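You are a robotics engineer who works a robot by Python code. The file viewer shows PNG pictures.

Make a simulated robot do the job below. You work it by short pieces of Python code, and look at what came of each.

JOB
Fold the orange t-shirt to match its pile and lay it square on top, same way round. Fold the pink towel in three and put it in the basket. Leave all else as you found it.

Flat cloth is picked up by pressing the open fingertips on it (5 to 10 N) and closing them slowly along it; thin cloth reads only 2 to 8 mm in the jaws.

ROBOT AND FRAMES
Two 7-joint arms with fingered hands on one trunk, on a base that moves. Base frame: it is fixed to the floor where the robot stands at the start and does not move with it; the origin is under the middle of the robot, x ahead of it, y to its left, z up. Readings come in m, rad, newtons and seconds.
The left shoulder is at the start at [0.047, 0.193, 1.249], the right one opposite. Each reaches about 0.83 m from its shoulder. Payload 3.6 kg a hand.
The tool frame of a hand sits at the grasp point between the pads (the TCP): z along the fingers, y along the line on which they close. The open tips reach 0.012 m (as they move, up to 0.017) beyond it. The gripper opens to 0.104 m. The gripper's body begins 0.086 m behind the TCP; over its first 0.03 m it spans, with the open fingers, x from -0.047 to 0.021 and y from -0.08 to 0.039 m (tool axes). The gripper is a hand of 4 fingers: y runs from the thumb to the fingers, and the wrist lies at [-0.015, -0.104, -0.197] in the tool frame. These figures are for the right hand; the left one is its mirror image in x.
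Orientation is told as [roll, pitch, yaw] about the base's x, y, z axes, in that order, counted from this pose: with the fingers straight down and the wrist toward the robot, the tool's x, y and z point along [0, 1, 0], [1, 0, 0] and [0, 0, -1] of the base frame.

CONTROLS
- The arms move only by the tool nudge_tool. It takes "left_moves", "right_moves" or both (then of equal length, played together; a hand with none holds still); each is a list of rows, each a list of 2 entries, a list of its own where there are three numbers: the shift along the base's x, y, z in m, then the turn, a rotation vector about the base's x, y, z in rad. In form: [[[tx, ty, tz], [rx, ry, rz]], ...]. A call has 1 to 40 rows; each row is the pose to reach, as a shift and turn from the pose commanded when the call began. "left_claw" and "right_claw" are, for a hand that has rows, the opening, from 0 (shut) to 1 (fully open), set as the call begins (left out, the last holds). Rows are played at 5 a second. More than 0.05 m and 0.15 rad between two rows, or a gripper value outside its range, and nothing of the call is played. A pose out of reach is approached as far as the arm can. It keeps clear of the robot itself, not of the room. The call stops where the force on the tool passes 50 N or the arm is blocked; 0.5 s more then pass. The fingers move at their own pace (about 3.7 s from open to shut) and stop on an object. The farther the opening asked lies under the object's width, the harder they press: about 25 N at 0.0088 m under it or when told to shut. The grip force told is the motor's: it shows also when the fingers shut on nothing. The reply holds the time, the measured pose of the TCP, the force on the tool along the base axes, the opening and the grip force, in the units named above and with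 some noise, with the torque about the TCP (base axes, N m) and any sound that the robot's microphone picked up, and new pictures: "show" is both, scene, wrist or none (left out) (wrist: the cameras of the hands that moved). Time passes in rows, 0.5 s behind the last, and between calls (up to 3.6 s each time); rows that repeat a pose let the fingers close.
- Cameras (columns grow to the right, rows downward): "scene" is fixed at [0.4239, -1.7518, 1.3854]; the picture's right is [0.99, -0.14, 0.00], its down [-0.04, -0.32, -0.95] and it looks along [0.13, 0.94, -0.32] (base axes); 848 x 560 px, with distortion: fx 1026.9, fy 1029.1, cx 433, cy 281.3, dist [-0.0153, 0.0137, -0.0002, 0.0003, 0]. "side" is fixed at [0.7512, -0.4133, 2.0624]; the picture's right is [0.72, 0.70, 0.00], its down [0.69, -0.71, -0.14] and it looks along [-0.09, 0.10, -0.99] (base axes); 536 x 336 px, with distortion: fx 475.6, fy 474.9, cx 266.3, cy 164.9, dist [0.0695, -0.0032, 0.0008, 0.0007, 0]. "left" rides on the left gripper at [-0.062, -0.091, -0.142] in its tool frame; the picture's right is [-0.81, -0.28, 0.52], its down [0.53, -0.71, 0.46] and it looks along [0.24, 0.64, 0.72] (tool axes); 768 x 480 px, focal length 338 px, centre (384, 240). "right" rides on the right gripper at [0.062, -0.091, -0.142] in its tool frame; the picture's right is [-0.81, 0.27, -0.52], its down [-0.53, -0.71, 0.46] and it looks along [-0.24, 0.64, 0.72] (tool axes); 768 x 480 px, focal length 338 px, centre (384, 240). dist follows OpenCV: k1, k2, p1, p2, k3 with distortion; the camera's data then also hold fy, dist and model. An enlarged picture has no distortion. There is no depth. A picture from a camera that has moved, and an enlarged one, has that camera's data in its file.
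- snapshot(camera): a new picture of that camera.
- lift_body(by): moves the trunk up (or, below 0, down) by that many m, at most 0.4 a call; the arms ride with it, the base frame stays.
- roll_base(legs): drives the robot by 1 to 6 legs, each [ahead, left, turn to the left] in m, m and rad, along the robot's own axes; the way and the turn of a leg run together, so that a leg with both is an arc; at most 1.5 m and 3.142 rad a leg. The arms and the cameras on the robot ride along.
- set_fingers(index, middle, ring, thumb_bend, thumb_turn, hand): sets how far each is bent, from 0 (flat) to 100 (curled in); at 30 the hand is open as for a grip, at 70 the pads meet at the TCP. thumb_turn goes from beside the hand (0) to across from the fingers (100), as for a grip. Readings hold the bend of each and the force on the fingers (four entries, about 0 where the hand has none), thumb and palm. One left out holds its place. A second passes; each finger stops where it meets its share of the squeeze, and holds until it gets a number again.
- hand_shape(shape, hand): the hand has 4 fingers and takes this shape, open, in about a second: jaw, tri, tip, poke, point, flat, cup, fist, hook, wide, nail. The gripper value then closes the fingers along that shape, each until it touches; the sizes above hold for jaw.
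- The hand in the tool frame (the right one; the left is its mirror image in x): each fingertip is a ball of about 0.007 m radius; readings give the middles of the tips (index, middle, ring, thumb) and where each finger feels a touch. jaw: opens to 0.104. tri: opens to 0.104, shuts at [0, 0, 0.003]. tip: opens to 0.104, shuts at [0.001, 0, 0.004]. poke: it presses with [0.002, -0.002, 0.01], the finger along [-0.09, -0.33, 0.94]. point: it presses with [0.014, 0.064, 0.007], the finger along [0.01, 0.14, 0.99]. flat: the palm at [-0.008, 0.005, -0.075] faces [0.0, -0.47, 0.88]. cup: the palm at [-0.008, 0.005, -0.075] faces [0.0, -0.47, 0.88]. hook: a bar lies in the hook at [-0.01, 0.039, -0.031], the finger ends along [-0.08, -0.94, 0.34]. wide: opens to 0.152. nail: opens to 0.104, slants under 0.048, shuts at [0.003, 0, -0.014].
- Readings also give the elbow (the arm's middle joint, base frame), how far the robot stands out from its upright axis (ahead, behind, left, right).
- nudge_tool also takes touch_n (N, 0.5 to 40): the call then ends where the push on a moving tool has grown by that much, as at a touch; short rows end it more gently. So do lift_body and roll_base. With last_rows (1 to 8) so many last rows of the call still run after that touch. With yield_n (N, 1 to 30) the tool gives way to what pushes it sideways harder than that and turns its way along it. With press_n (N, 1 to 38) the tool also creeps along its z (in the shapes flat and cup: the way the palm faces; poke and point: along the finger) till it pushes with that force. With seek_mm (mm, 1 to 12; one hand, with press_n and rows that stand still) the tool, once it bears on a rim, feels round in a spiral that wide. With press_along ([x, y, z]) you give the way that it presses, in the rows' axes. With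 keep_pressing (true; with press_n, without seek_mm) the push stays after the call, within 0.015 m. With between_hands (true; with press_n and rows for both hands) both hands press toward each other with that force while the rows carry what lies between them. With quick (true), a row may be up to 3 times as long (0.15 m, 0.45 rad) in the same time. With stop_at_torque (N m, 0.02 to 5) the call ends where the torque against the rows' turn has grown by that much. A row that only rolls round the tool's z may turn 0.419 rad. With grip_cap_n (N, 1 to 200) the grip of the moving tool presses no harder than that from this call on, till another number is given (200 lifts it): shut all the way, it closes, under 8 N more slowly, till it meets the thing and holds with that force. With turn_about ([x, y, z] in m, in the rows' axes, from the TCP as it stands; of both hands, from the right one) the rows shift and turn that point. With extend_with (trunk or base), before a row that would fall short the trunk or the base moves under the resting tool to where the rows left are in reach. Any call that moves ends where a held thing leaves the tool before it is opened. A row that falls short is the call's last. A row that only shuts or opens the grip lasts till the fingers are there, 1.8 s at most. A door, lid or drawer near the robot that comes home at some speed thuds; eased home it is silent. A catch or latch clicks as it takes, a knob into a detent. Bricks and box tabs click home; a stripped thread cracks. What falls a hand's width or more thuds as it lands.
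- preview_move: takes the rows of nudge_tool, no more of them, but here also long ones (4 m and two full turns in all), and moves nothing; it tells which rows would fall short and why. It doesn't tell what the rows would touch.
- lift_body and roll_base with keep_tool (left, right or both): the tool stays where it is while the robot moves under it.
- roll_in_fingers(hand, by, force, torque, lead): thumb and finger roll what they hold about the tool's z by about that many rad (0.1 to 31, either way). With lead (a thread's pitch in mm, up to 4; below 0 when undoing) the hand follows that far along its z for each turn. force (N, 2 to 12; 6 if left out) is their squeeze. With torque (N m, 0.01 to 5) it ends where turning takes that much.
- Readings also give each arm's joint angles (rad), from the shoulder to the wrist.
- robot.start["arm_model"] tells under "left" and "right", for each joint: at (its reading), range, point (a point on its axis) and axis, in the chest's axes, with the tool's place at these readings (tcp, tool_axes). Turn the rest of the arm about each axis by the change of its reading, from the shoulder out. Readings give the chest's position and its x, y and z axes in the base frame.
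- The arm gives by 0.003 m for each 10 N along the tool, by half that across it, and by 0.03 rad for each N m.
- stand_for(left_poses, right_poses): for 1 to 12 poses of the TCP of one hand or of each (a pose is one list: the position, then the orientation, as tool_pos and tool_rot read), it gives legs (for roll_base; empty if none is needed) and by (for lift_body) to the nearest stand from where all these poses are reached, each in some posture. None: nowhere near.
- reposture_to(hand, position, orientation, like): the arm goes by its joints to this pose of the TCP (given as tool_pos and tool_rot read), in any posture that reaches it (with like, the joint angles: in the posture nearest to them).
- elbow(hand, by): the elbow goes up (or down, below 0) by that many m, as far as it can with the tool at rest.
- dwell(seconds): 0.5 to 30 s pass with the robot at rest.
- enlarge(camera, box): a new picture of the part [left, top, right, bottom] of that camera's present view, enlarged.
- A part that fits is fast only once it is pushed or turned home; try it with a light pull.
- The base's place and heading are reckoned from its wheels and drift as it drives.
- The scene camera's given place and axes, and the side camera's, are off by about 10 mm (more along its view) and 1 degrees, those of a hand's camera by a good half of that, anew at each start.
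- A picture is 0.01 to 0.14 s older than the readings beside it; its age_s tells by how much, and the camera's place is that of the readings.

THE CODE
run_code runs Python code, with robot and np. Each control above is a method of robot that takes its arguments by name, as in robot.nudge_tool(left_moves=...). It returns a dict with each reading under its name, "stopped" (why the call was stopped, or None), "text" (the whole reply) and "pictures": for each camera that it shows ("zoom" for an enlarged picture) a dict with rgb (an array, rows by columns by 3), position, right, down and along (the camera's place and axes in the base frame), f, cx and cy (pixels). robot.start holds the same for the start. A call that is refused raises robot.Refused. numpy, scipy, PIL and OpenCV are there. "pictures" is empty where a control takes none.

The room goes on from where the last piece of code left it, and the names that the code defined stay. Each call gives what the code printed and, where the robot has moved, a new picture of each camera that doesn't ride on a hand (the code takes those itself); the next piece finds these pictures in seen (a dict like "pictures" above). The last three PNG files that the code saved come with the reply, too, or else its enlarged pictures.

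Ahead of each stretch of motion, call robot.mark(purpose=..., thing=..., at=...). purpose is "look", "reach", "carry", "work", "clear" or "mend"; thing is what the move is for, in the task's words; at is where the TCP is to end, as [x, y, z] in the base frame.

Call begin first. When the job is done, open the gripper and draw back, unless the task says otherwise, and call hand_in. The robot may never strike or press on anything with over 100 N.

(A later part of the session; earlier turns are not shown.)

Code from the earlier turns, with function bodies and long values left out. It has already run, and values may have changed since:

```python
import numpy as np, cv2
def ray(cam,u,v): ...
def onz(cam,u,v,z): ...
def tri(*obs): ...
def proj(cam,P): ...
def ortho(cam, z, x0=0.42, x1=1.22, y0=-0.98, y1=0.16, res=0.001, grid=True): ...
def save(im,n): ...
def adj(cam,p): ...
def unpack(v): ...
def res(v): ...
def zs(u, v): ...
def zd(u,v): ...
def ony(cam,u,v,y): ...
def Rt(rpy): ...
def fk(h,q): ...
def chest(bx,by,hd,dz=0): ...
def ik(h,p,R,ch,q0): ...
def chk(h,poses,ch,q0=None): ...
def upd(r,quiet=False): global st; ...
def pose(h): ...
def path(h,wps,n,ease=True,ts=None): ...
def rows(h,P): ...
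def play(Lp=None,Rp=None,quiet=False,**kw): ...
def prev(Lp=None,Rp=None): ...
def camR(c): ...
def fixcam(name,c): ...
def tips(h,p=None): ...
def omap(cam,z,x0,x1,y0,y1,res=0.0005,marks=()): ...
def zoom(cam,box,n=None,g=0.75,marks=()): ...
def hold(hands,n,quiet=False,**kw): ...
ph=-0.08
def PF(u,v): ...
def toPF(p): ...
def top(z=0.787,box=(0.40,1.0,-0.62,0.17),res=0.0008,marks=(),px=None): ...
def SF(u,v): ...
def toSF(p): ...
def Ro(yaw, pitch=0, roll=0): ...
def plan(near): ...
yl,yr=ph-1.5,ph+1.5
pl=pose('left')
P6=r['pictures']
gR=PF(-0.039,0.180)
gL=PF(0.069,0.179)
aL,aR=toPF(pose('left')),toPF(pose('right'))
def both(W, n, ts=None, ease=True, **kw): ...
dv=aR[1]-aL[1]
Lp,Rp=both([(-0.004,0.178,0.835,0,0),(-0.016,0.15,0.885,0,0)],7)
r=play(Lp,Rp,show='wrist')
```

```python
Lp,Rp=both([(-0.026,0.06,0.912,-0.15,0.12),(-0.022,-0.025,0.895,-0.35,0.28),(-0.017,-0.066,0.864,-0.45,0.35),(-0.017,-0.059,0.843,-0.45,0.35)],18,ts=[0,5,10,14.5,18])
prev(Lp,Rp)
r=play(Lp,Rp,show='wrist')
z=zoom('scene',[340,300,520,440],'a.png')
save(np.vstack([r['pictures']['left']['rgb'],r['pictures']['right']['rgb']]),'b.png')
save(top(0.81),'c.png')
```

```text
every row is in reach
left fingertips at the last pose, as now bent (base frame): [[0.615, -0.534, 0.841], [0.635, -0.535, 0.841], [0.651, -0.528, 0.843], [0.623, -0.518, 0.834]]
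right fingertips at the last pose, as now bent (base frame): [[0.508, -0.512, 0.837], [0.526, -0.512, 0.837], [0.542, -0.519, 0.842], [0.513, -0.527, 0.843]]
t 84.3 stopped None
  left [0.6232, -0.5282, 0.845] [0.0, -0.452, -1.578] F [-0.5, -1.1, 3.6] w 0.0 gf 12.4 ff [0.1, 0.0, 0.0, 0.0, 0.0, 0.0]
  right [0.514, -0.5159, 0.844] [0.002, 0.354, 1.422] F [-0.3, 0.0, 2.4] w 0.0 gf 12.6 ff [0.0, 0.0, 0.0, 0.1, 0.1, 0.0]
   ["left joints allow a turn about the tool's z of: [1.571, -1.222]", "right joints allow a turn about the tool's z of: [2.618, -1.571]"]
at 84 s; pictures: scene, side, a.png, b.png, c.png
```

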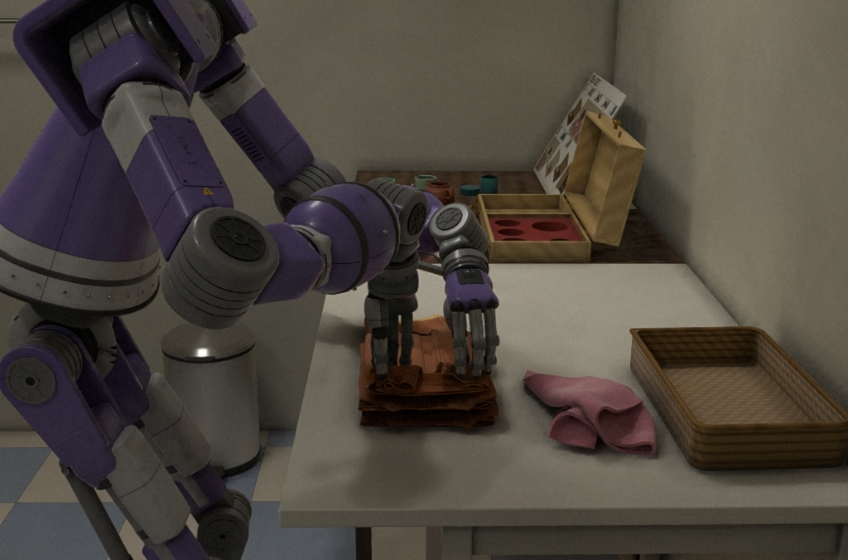

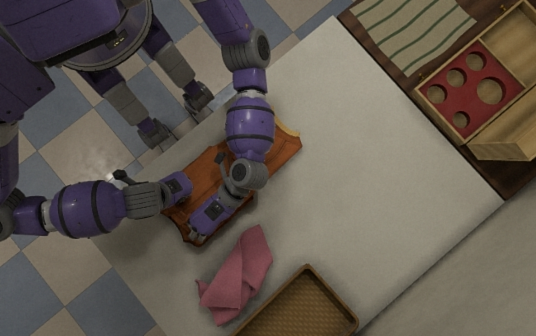

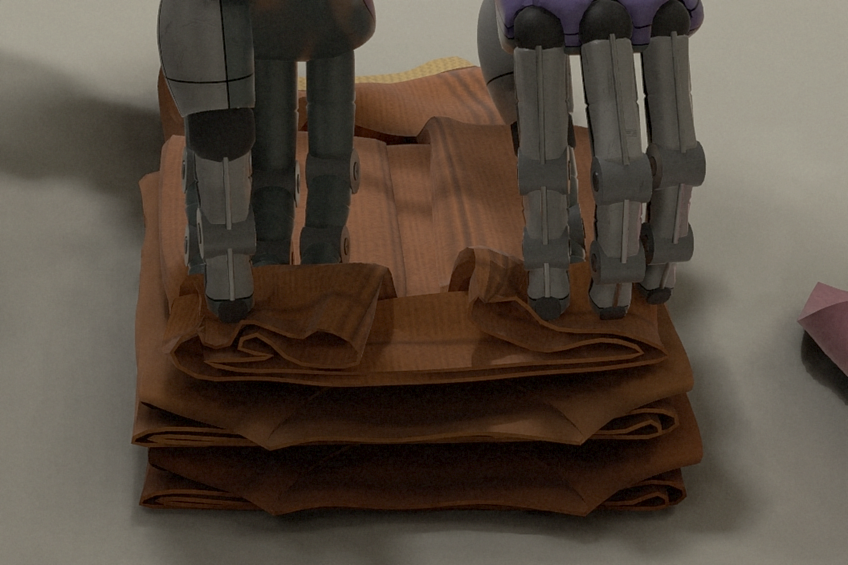

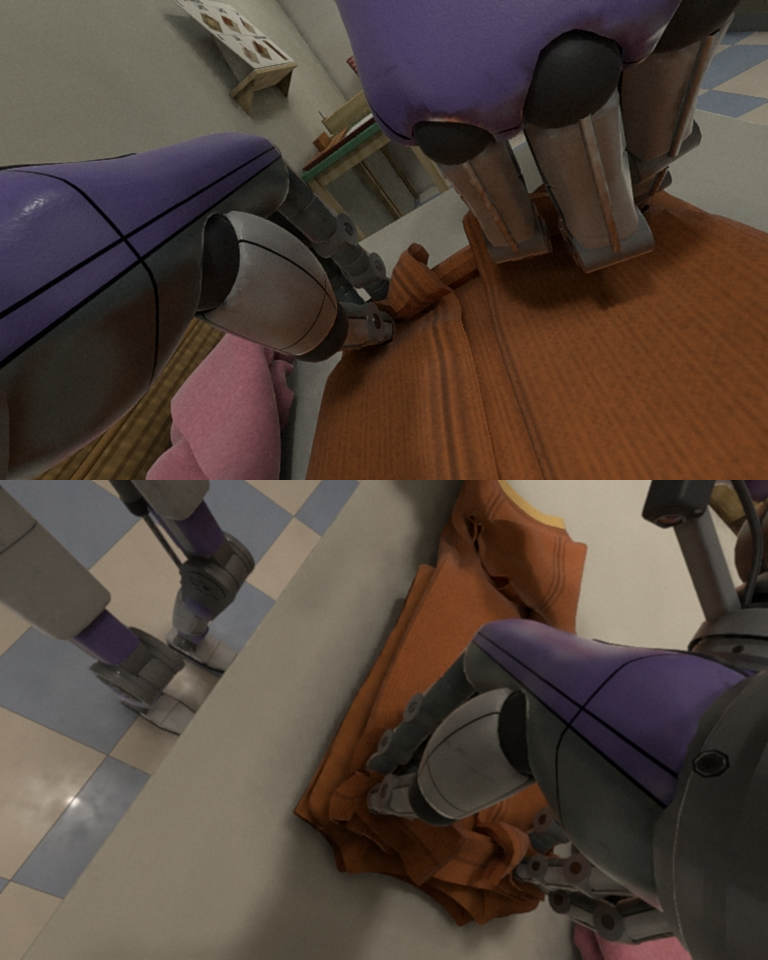

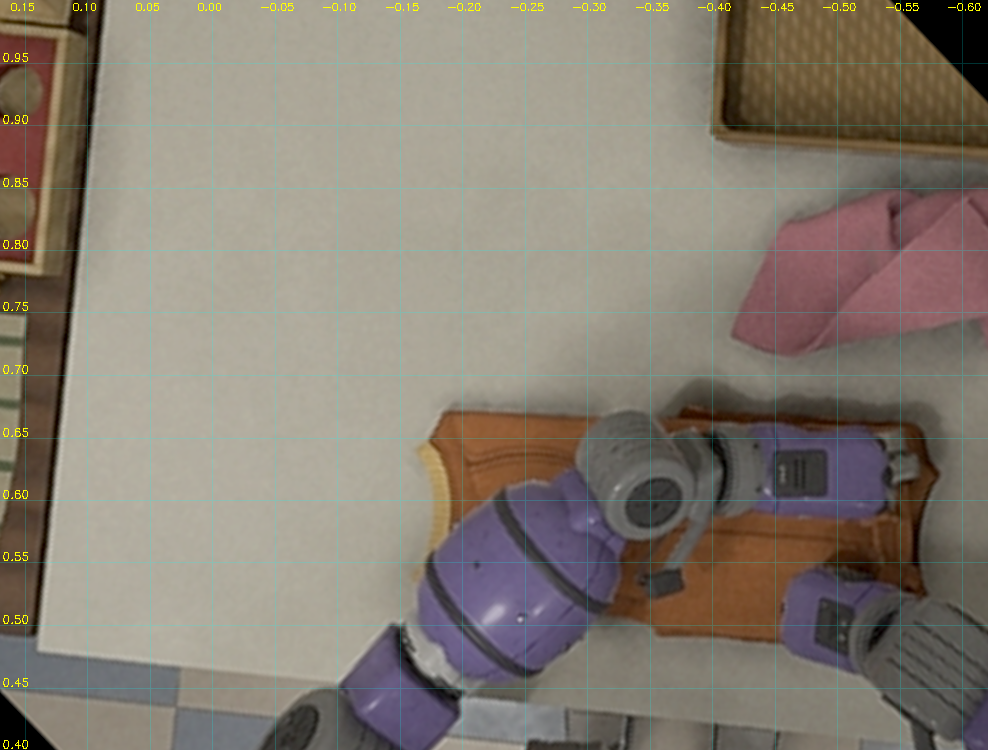

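```python
robot.mark(purpose='clear',thing='orange t-shirt',at=[*PF(aR[0]-0.017,-0.07),0.88])
Lp,Rp=both([(-0.017,-0.064,0.846,-0.25,0.19),(-0.017,-0.073,0.8445,0,0),(-0.017,-0.076,0.852,0,0),(-0.017,-0.06,0.885,0,0)],11,ts=[0,3,6.5,8,11],ease=False)
r=play(Lp,Rp,left_claw=0.36,right_claw=0.36,show='wrist')
z=zoom('scene',[340,300,520,440],'a.png')
save(np.vstack([r['pictures']['left']['rgb'],r['pictures']['right']['rgb']]),'b.png')
save(top(0.795),'c.png')
```

```text
t 86.9 stopped None
  left [0.6225, -0.5271, 0.883] [0.002, -0.003, -1.578] F [-0.1, 0.2, 0.0] w 0.0368 gf 0.0 ff [0.0, 0.1, 0.1, 0.0, 0.0, 0.0]
  right [0.5153, -0.5175, 0.8837] [0.0, 0.002, 1.417] F [-0.3, 0.1, -0.2] w 0.0363 gf 0.1 ff [0.0, 0.0, 0.0, 0.1, 0.0, 0.0]
   ["left joints allow a turn about the tool's z of: [1.047, -1.222]", "right joints allow a turn about the tool's z of: [2.443, -1.396]"]
at 87 s; pictures: scene, side, a.png, b.png, c.png
```

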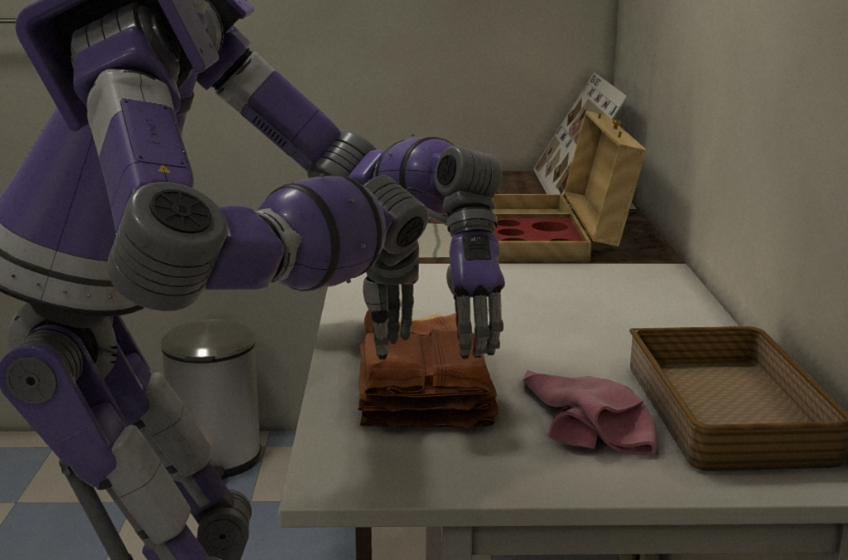

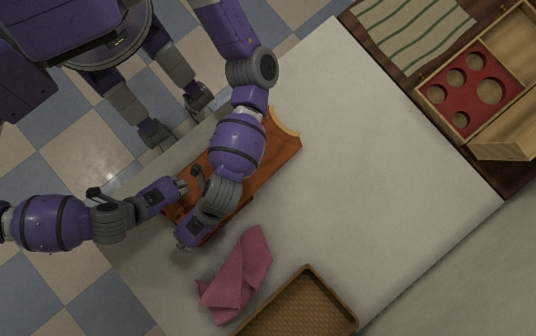

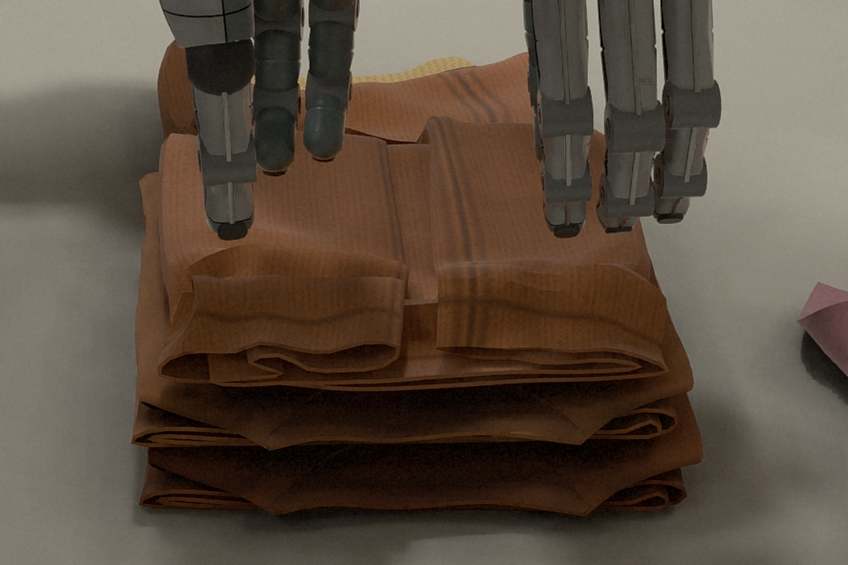

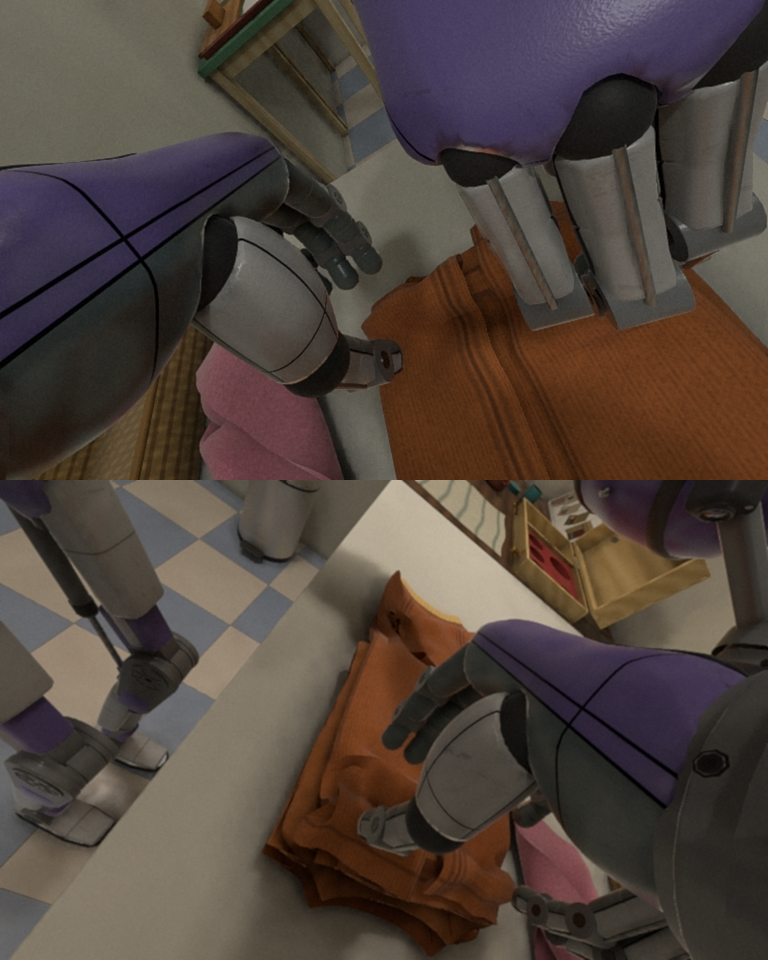

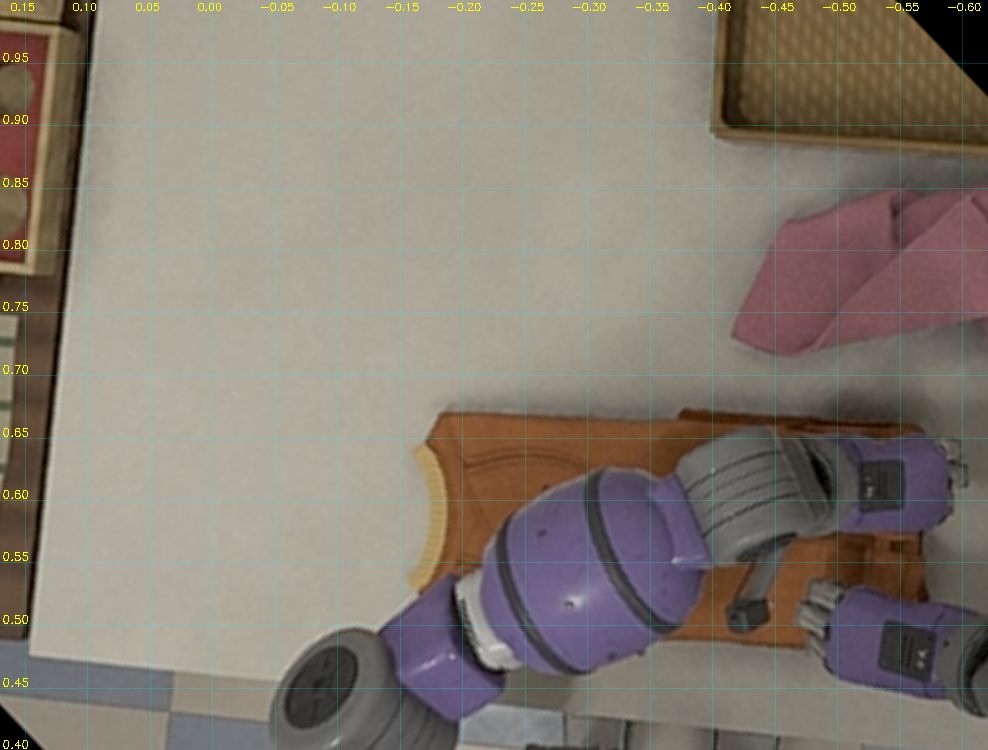

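```python
zR=zoom('right',[250,250,530,480],'a.png',g=0.55)
zS=zoom('scene',[355,340,505,430],'b.png',g=0.55)
zD=zoom('side',[150,165,240,255],'c.png',g=0.55)
```

```text
at 87 s; pictures: a.png, b.png, c.png
```

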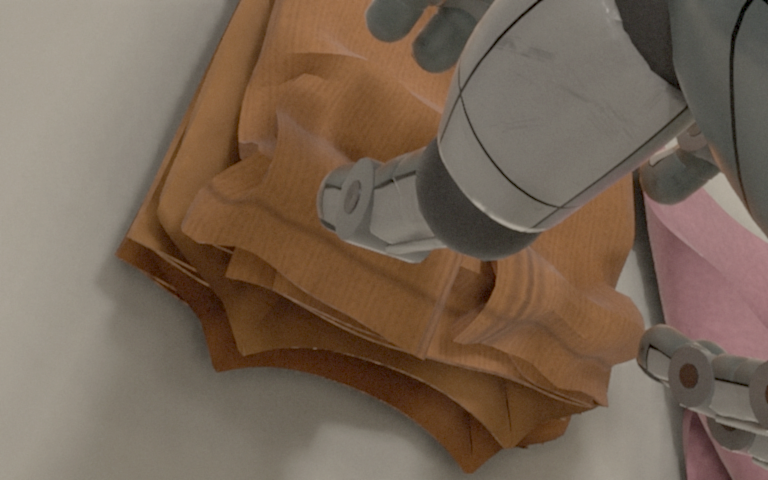

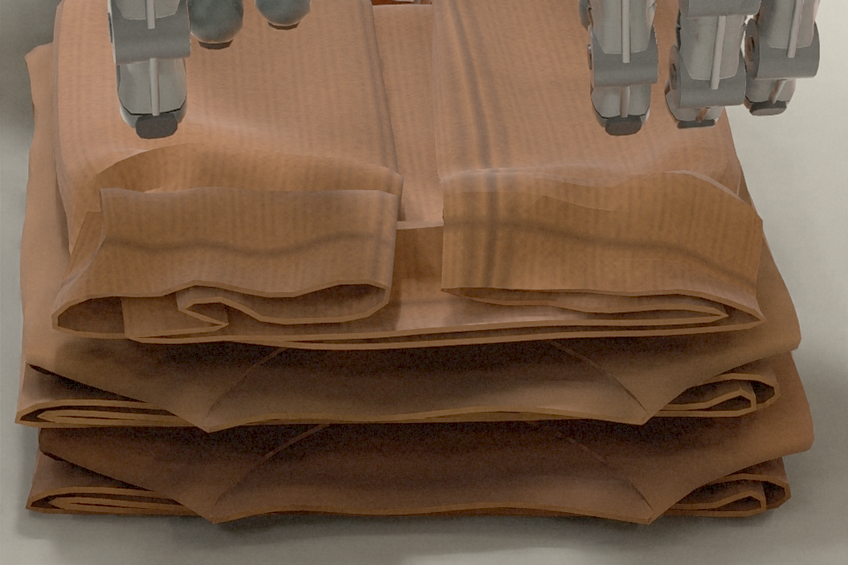

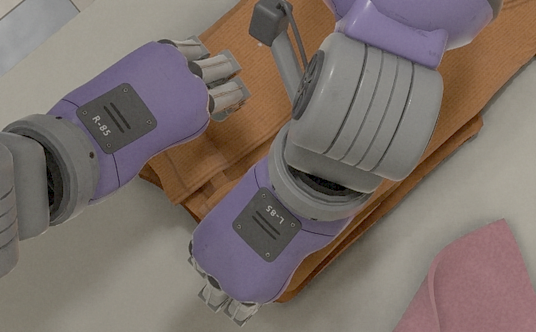

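```python
for n,a,b in [('near crest',(277,112),(101,190)),('near flap corner',(427,357),(388,305)),('far flap corner',(454,339),(443,289)),('far hem corner',(606,403),(762,319)),('near hem corner',(184,232),(53,323)),('far crest',(500,258),(445,175)),('pile tip far',(506,448),(645,423)),('pile tip near',(241,352),(208,430)),('low tip',(470,472),(650,523))]:
    p,e=tri((zR,*a),(zS,*b));print(n,p,toPF(p),e)
print(tips('left'),tips('right'))
print(onz(zS,620,125,0.878),onz(zS,158,125,0.879))
```

```text
near crest [ 0.5013 -0.5113  0.8498] [-0.0702 -0.0531] [0.0027, 0.0027]
near flap corner [ 0.5645 -0.5617  0.841 ] [-0.0031 -0.0982] [0.0002, 0.0002]
far flap corner [ 0.5767 -0.554   0.8396] [ 0.0084 -0.0896] [0.002, 0.002]
far hem corner [ 0.6503 -0.5568  0.8291] [ 0.082  -0.0865] [0.0019, 0.0019]
near hem corner [ 0.4884 -0.547   0.8337] [-0.0802 -0.0897] [0.0016, 0.0016]
far crest [ 0.5796 -0.5319  0.8574] [ 0.0095 -0.0674] [0.0027, 0.0027]
pile tip far [ 0.6201 -0.5754  0.8135] [ 0.0533 -0.1075] [0.0021, 0.0021]
pile tip near [ 0.5208 -0.5684  0.8147] [-0.0462 -0.1085] [0.0026, 0.0026]
low tip [ 0.6208 -0.5829  0.7928] [ 0.0546 -0.1149] [0.0014, 0.0014]
[[ 0.6168 -0.553   0.8795]
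 [ 0.6334 -0.5522  0.8791]
 [ 0.6495 -0.553   0.8816]
 [ 0.6229 -0.5016  0.8792]] [[ 0.5128 -0.4907  0.8796]
 [ 0.5296 -0.4931  0.8795]
 [ 0.5464 -0.4951  0.884 ]
 [ 0.5114 -0.5432  0.8817]]
[ 0.6189 -0.5512  0.878 ] [ 0.5149 -0.5411  0.879 ]
at 87 s; pictures: none, as the robot has not moved
```

```python
robot.mark(purpose='work',thing='orange t-shirt',at=[*PF(-0.052,-0.083),0.845])
Lp=path('left',[[*PF(0.046,-0.041),0.868,0,0.15,yl],[*PF(0.046,-0.043),0.848,0,0.15,yl]],6,ts=[0,3,6],ease=False)
Rp=path('right',[[*PF(-0.056,-0.081),0.868,0,0.15,yr],[*PF(-0.056,-0.084),0.848,0,0.15,yr]],6,ts=[0,3,6],ease=False)
r=play(Lp,Rp)
r=hold(['left','right'],4,press_n=4)
zS=zoom('scene',[355,340,505,430],'a.png',g=0.55)
```

```text
t 88.5 stopped None
  left [0.6184, -0.5112, 0.8486] [-0.004, 0.15, -1.586] F [-0.3, -0.2, 0.8] w 0.0368 gf 0.0 ff [0.0, 0.0, 0.0, 0.0, 0.1, 0.0]
  right [0.5127, -0.5428, 0.8488] [-0.002, 0.145, 1.417] F [0.2, 0.1, 0.5] w 0.0363 gf 0.1 ff [0.0, 0.0, 0.0, 0.0, 0.1, 0.0]
   ["left joints allow a turn about the tool's z of: [0.873, -1.222]", "right joints allow a turn about the tool's z of: [2.793, -1.396]"]
t 89.9 stopped None
  left [0.6185, -0.5105, 0.845] [-0.004, 0.148, -1.585] F [0.0, 0.0, 1.7] w 0.0366 gf 0.0 ff [0.1, 0.1, 0.1, 0.1, 0.0, 0.1]
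  right [0.5125, -0.5436, 0.8443] [-0.002, 0.145, 1.417] F [0.0, 0.4, 0.3] w 0.0373 gf 0.0 ff [0.0, 0.0, 0.0, 0.1, 0.0, 0.0]
   ["left joints allow a turn about the tool's z of: [0.873, -1.222]", "right joints allow a turn about the tool's z of: [2.793, -1.396]"]
at 90 s; pictures: scene, side, a.png
```

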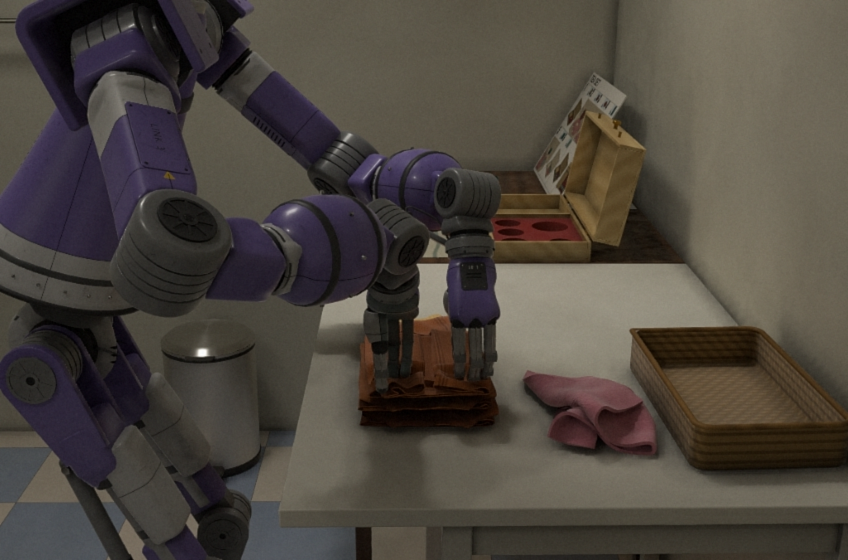

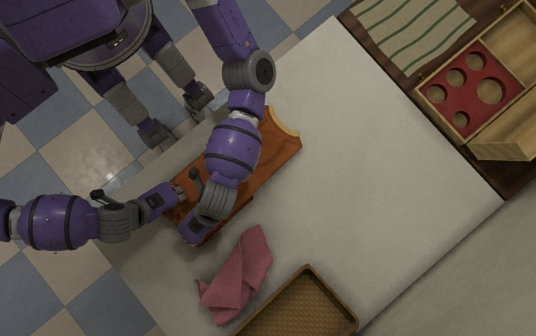

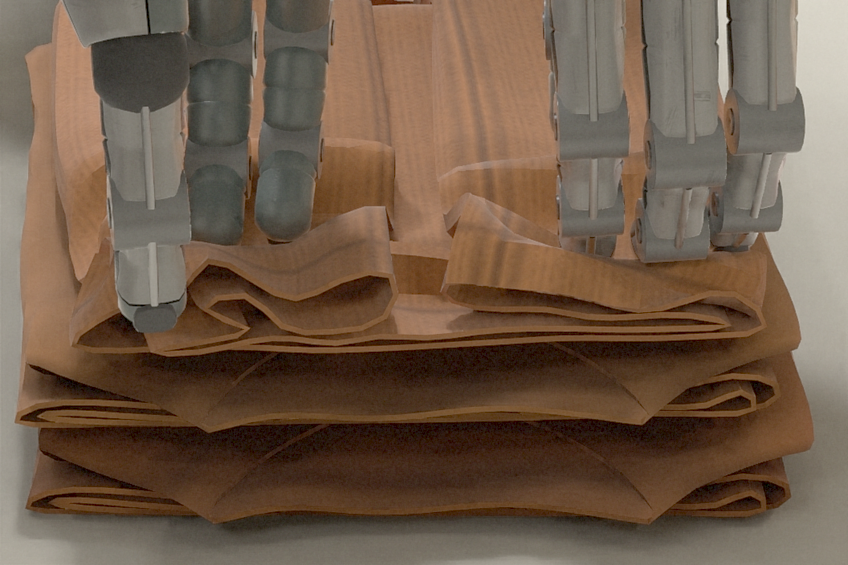

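```python
gL=np.array([0.640,-0.198]);gR=np.array([0.532,-0.192])
Lp=path('left',[[*PF(0.046,-0.054),0.845,0,0.15,yl],[*PF(0.046,-0.052),0.885,0,0.1,yl],[*PF(0.046,0.1),0.905,0,0,yl],[*gL,0.85,0,0,yl]],21,ts=[0,3.5,7,14,21],ease=False)
Rp=path('right',[[*PF(-0.056,-0.096),0.8445,0,0.15,yr],[*PF(-0.056,-0.092),0.885,0,0.1,yr],[*PF(-0.06,0.09),0.905,0,0,yr],[*gR,0.85,0,0,yr]],21,ts=[0,3.5,7,14,21],ease=False)
robot.mark(purpose='reach',thing='orange t-shirt',at=[*gR,0.797])
prev(Lp,Rp)
r=play(Lp,Rp,left_claw=0.33,right_claw=0.33,show='wrist');P7=r['pictures']
save(np.hstack([omap(fixcam(h,P7[h]),0.792,0.44,0.74,-0.35,-0.08,marks=np.vstack([tips('left'),tips('right')])) for h in('left','right')]),'a.png')
zS=zoom('scene',[345,300,515,435],'b.png',g=0.6)
save(np.vstack([P7['left']['rgb'],P7['right']['rgb']]),'c.png')
```

```text
every row is in reach
left fingertips at the last pose, as now bent (base frame): [[0.634, -0.223, 0.845], [0.651, -0.224, 0.845], [0.667, -0.225, 0.848], [0.64, -0.171, 0.847]]
right fingertips at the last pose, as now bent (base frame): [[0.53, -0.166, 0.846], [0.547, -0.168, 0.847], [0.563, -0.169, 0.85], [0.529, -0.218, 0.847]]
t 94.8 stopped None
  left [0.6398, -0.1974, 0.8497] [0.0, 0.007, -1.576] F [-0.2, 0.1, 0.0] w 0.0331 gf 0.0 ff [0.0, 0.0, 0.0, 0.0, 0.1, 0.0]
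  right [0.5321, -0.1923, 0.8501] [0.005, 0.003, 1.426] F [-0.3, 0.2, 0.1] w 0.0338 gf 0.1 ff [0.0, 0.0, 0.0, 0.1, 0.1, 0.0]
   ["left joints allow a turn about the tool's z of: [2.443, -1.222]", "right joints allow a turn about the tool's z of: [1.571, -1.571]"]
at 95 s; pictures: scene, side, a.png, b.png, c.png
```

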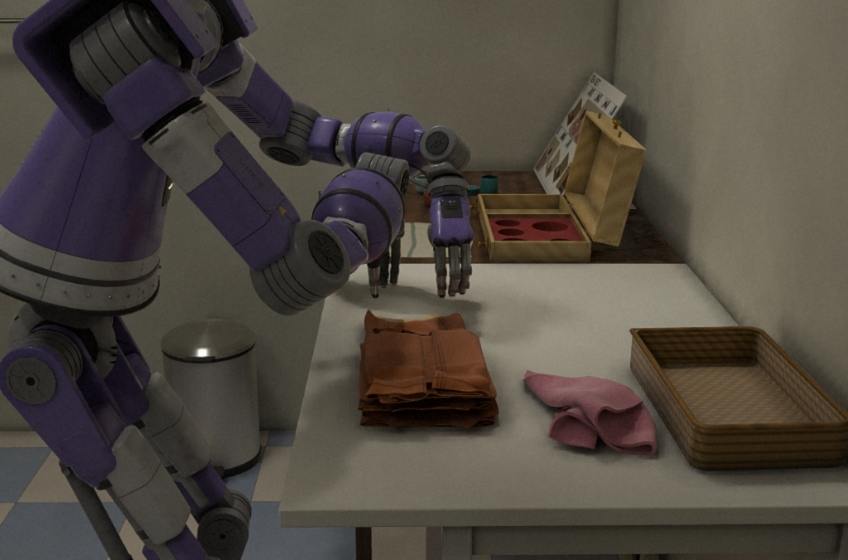

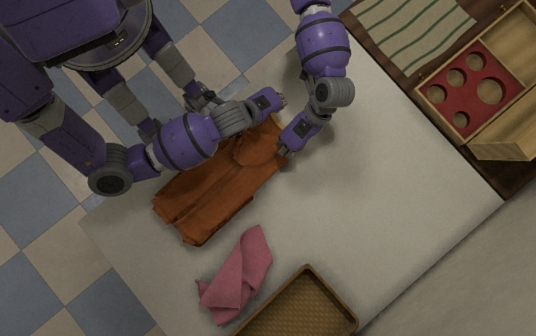

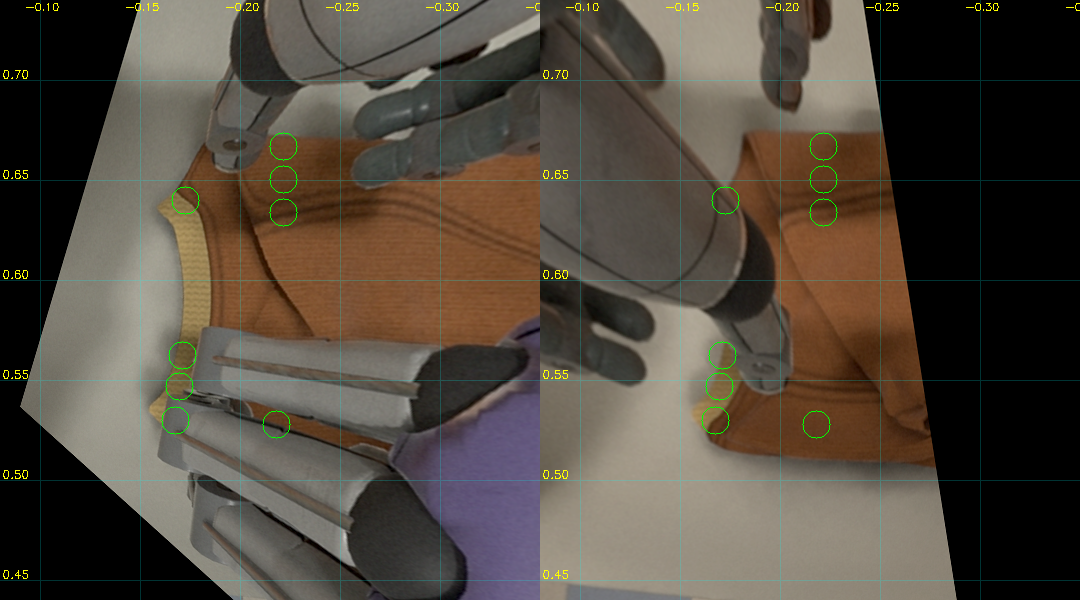

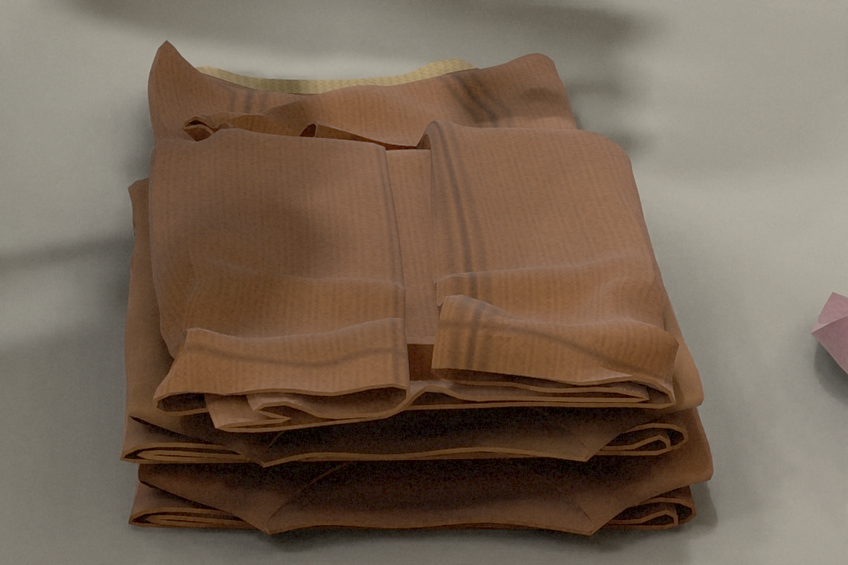

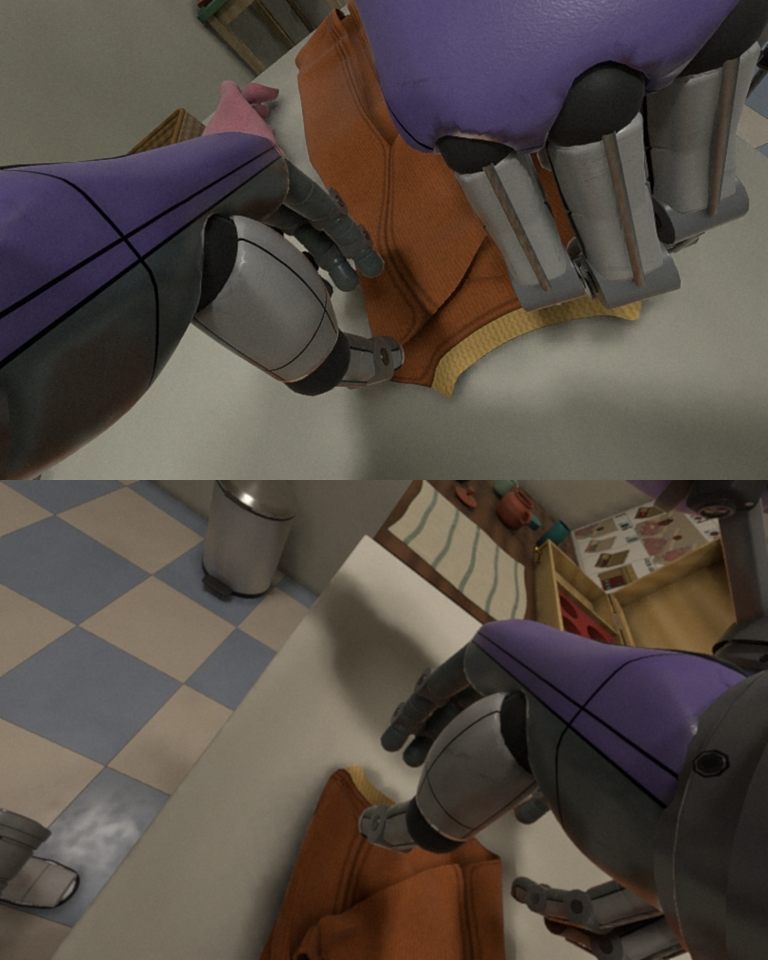

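```python
gL=np.array([0.642,-0.202]);gR=np.array([0.531,-0.198])
r=play(path('left',[[*gL,0.800,0,0,yl]],4),path('right',[[*gR,0.800,0,0,yr]],4),left_claw=0.30,right_claw=0.30,quiet=True)
r=hold(['left','right'],4,press_n=6.5)
if min(r['left_contact_force'][2],r['right_contact_force'][2])<4.5: r=hold(['left','right'],3,press_n=6.5)
r=hold(['left','right'],6,press_n=6.5,left_claw=0,right_claw=0,grip_cap_n=12,show='wrist')
print(r['left_fingertips'],r['right_fingertips'])
aL,aR=toPF(pose('left')),toPF(pose('right'));dv=aR[1]-aL[1];print(aL,aR)
z=zoom('scene',[350,270,500,370],'a.png')
z=zoom('left',[250,180,550,420],'b.png');z=zoom('right',[240,180,540,420],'c.png')
```

```text
t 97.3 stopped None
  left [0.6418, -0.2032, 0.7961] [0.0, -0.009, -1.585] F [-0.4, 0.4, 7.4] w 0.0308 gf 0.0 ff [0.1, 0.1, 0.0, 0.0, 0.1, 0.0]
  right [0.5309, -0.1977, 0.7955] [-0.005, 0.005, 1.417] F [-0.8, -0.8, 6.8] w 0.032 gf 0.1 ff [0.0, 0.1, 0.0, 0.0, 0.0, 0.0]
   ["left joints allow a turn about the tool's z of: [2.443, -1.222]", "right joints allow a turn about the tool's z of: [1.222, -1.571]"]
t 100.3 stopped None
  left [0.6418, -0.2036, 0.796] [0.0, -0.005, -1.586] F [-1.3, -1.3, 6.4] w 0.0 gf 12.2 ff [0.1, 0.0, 0.1, 0.0, 0.0, 0.0]
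  right [0.5308, -0.1971, 0.7955] [-0.007, -0.002, 1.419] F [-1.0, -0.2, 7.8] w 0.0 gf 12.2 ff [0.1, 0.0, 0.1, 0.0, 0.1, 0.0]
   ["left joints allow a turn about the tool's z of: [2.443, -1.222]", "right joints allow a turn about the tool's z of: [1.222, -1.571]"]
[[-0.0049, 0.0027, 0.0046], [0.0124, 0.0032, 0.004], [0.0264, -0.0005, -0.0002], [0.0009, -0.0091, 0.0037]] [[0.0054, 0.0016, 0.0035], [-0.011, -0.0004, 0.0026], [-0.0269, 0.0006, 0.0], [-0.001, -0.0146, 0.0027]]
[0.0453 0.2649] [-0.0659  0.2625]
at 100 s; pictures: scene, side, a.png, b.png, c.png
```

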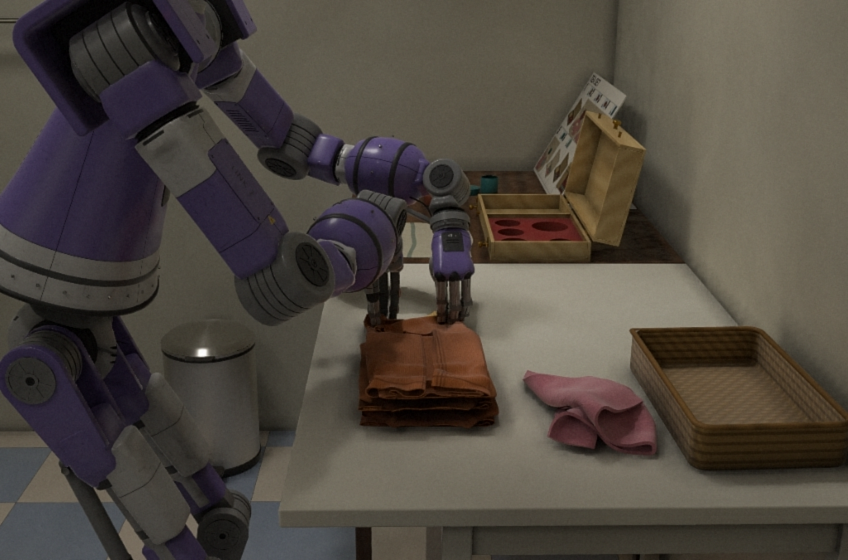

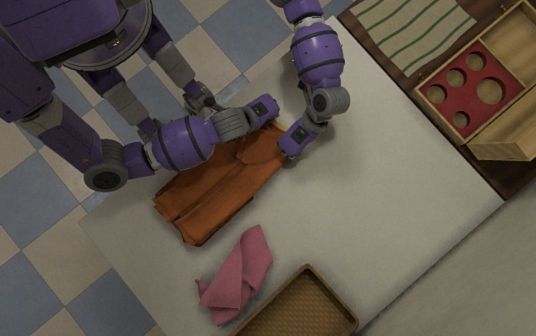

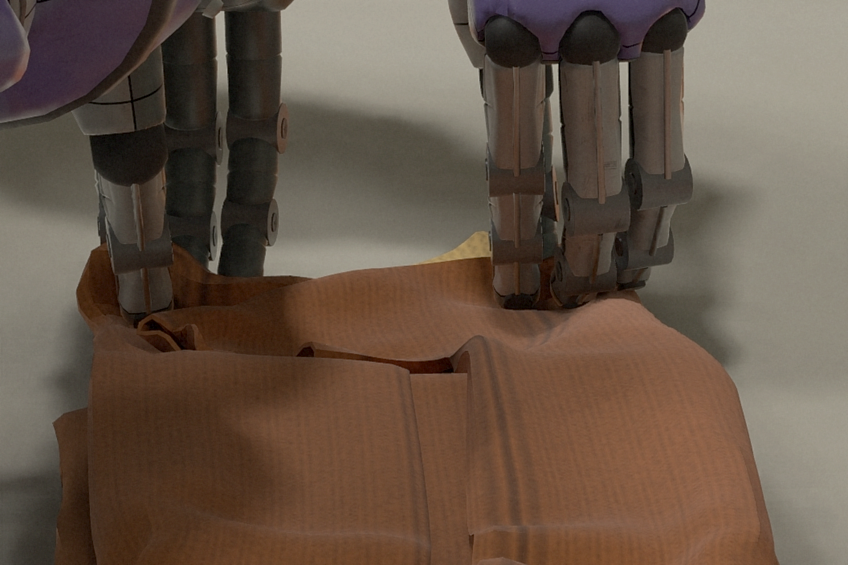

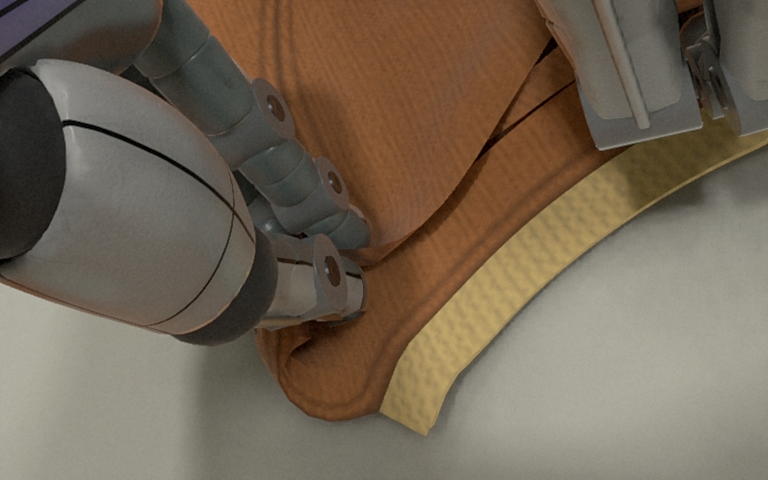

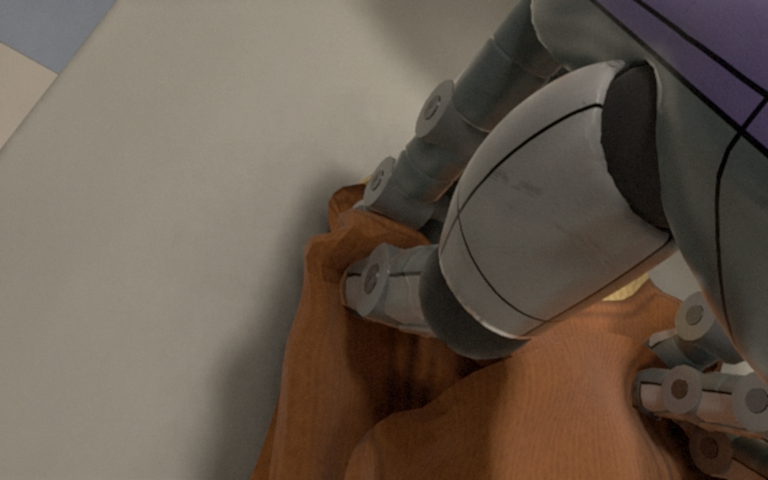

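```python
robot.mark(purpose='work',thing='orange t-shirt',at=[*PF(aR[0]+0.005,-0.052),0.868])
Lp,Rp=both([(0,0.259,0.825,0,-0.02),(0.001,0.24,0.865,0.05,-0.1)],6)
r=play(Lp,Rp,show='wrist')
z=zoom('scene',[345,250,515,370],'a.png')
save(np.vstack([r['pictures']['left']['rgb'],r['pictures']['right']['rgb']]),'b.png')
```

```text
t 101.9 stopped None
  left [0.6408, -0.2277, 0.8619] [0.005, 0.052, -1.576] F [-0.3, 0.2, -0.3] w 0.0 gf 12.0 ff [0.1, 0.0, 0.0, 0.0, 0.0, 0.1]
  right [0.5303, -0.2235, 0.8623] [0.0, -0.1, 1.417] F [-0.3, 0.5, -0.7] w 0.0 gf 12.0 ff [0.0, 0.0, 0.0, 0.0, 0.0, 0.0]
   ["left joints allow a turn about the tool's z of: [2.618, -1.222]", "right joints allow a turn about the tool's z of: [1.396, -1.745]"]
at 102 s; pictures: scene, side, a.png, b.png
```

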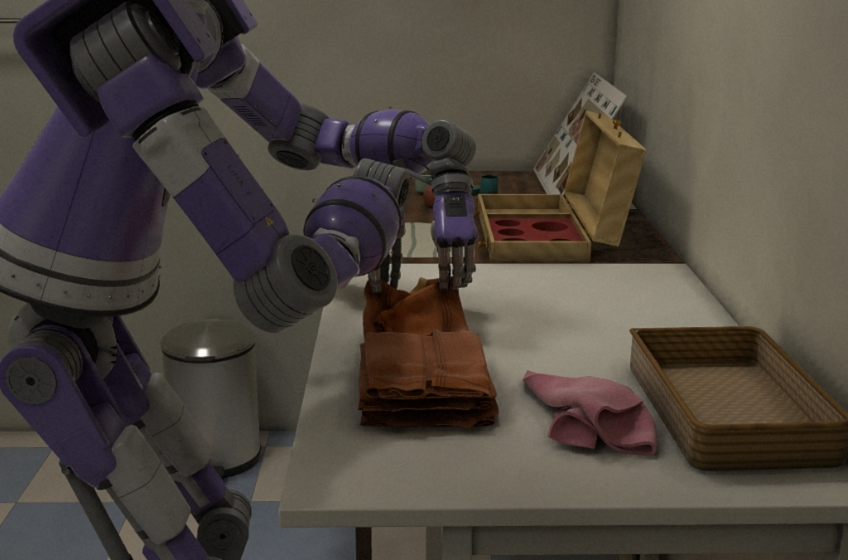

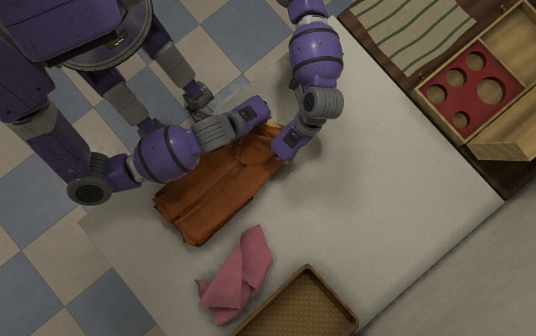

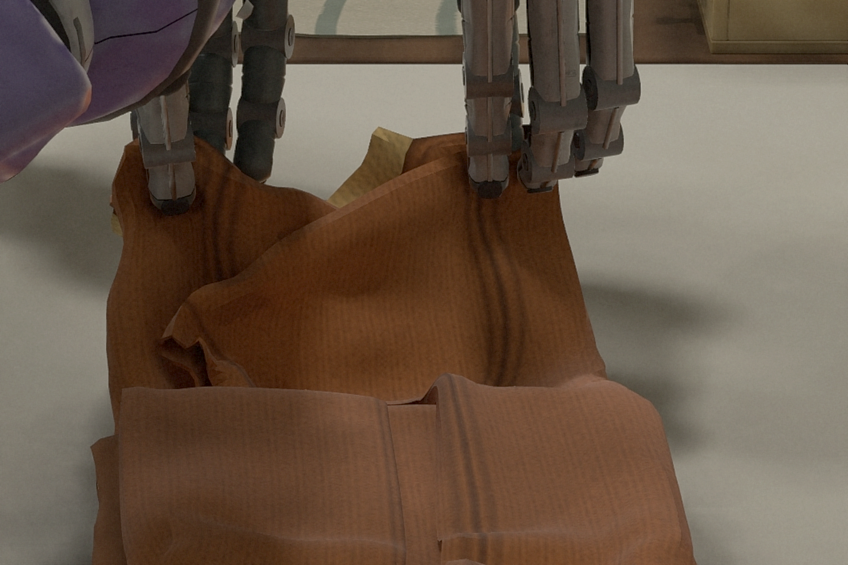

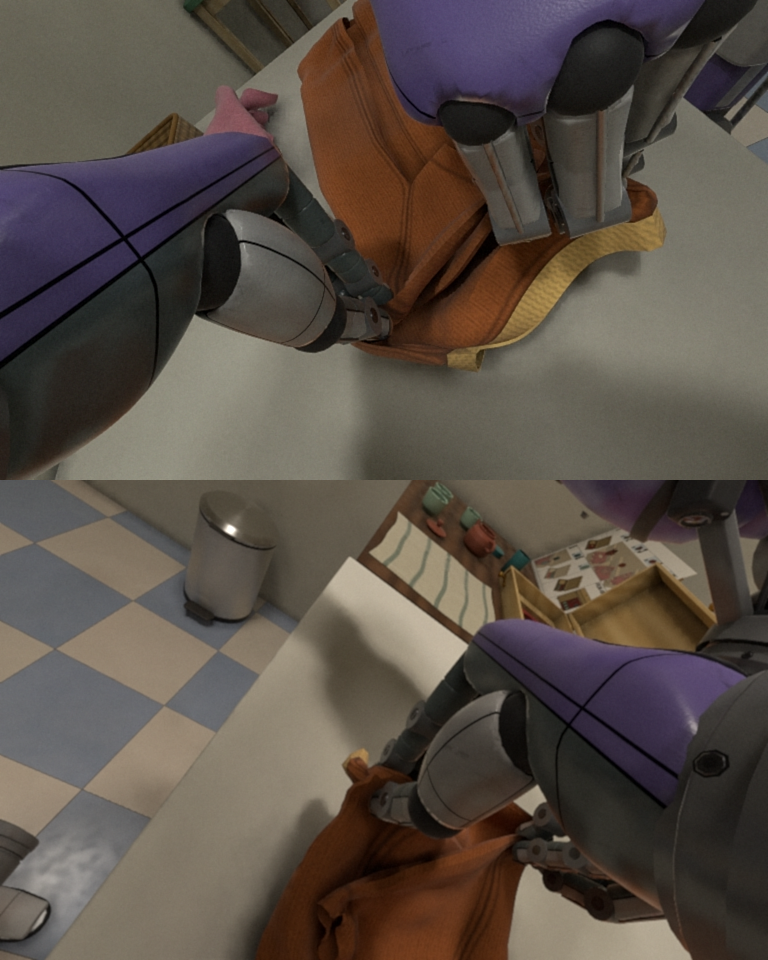

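```python
Lp,Rp=both([(0.002,0.19,0.92,0.12,-0.2),(0.003,0.11,0.945,0.25,-0.38),(0.004,0.03,0.925,0.38,-0.55),(0.005,-0.025,0.895,0.47,-0.66),(0.005,-0.052,0.872,0.5,-0.7)],19)
prev(Lp,Rp)
r=play(Lp,Rp,show='wrist')
z=zoom('scene',[340,300,520,440],'a.png',g=0.6)
save(np.vstack([r['pictures']['left']['rgb'],r['pictures']['right']['rgb']]),'b.png')
save(top(0.84,box=(0.40,0.8,-0.66,-0.2),res=0.0005),'c.png')
```

```text
every row is in reach
left fingertips at the last pose, as now bent (base frame): [[0.617, -0.52, 0.867], [0.634, -0.52, 0.867], [0.649, -0.519, 0.872], [0.623, -0.509, 0.873]]
right fingertips at the last pose, as now bent (base frame): [[0.506, -0.509, 0.87], [0.521, -0.514, 0.868], [0.537, -0.517, 0.871], [0.51, -0.522, 0.86]]
t 106.3 stopped None
  left [0.6219, -0.519, 0.8721] [-0.003, 0.497, -1.578] F [-0.3, 0.0, -0.1] w 0.0 gf 11.2 ff [0.0, 0.1, 0.0, 0.1, 0.0, 0.0]
  right [0.5103, -0.5133, 0.8713] [0.002, -0.695, 1.422] F [0.1, 0.7, -0.4] w 0.0 gf 12.4 ff [0.1, 0.1, 0.1, 0.1, 0.0, 0.0]
   ["left joints allow a turn about the tool's z of: [0.349, -1.571]", "right joints allow a turn about the tool's z of: [1.571, -2.094]"]
at 106 s; pictures: scene, side, a.png, b.png, c.png
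```

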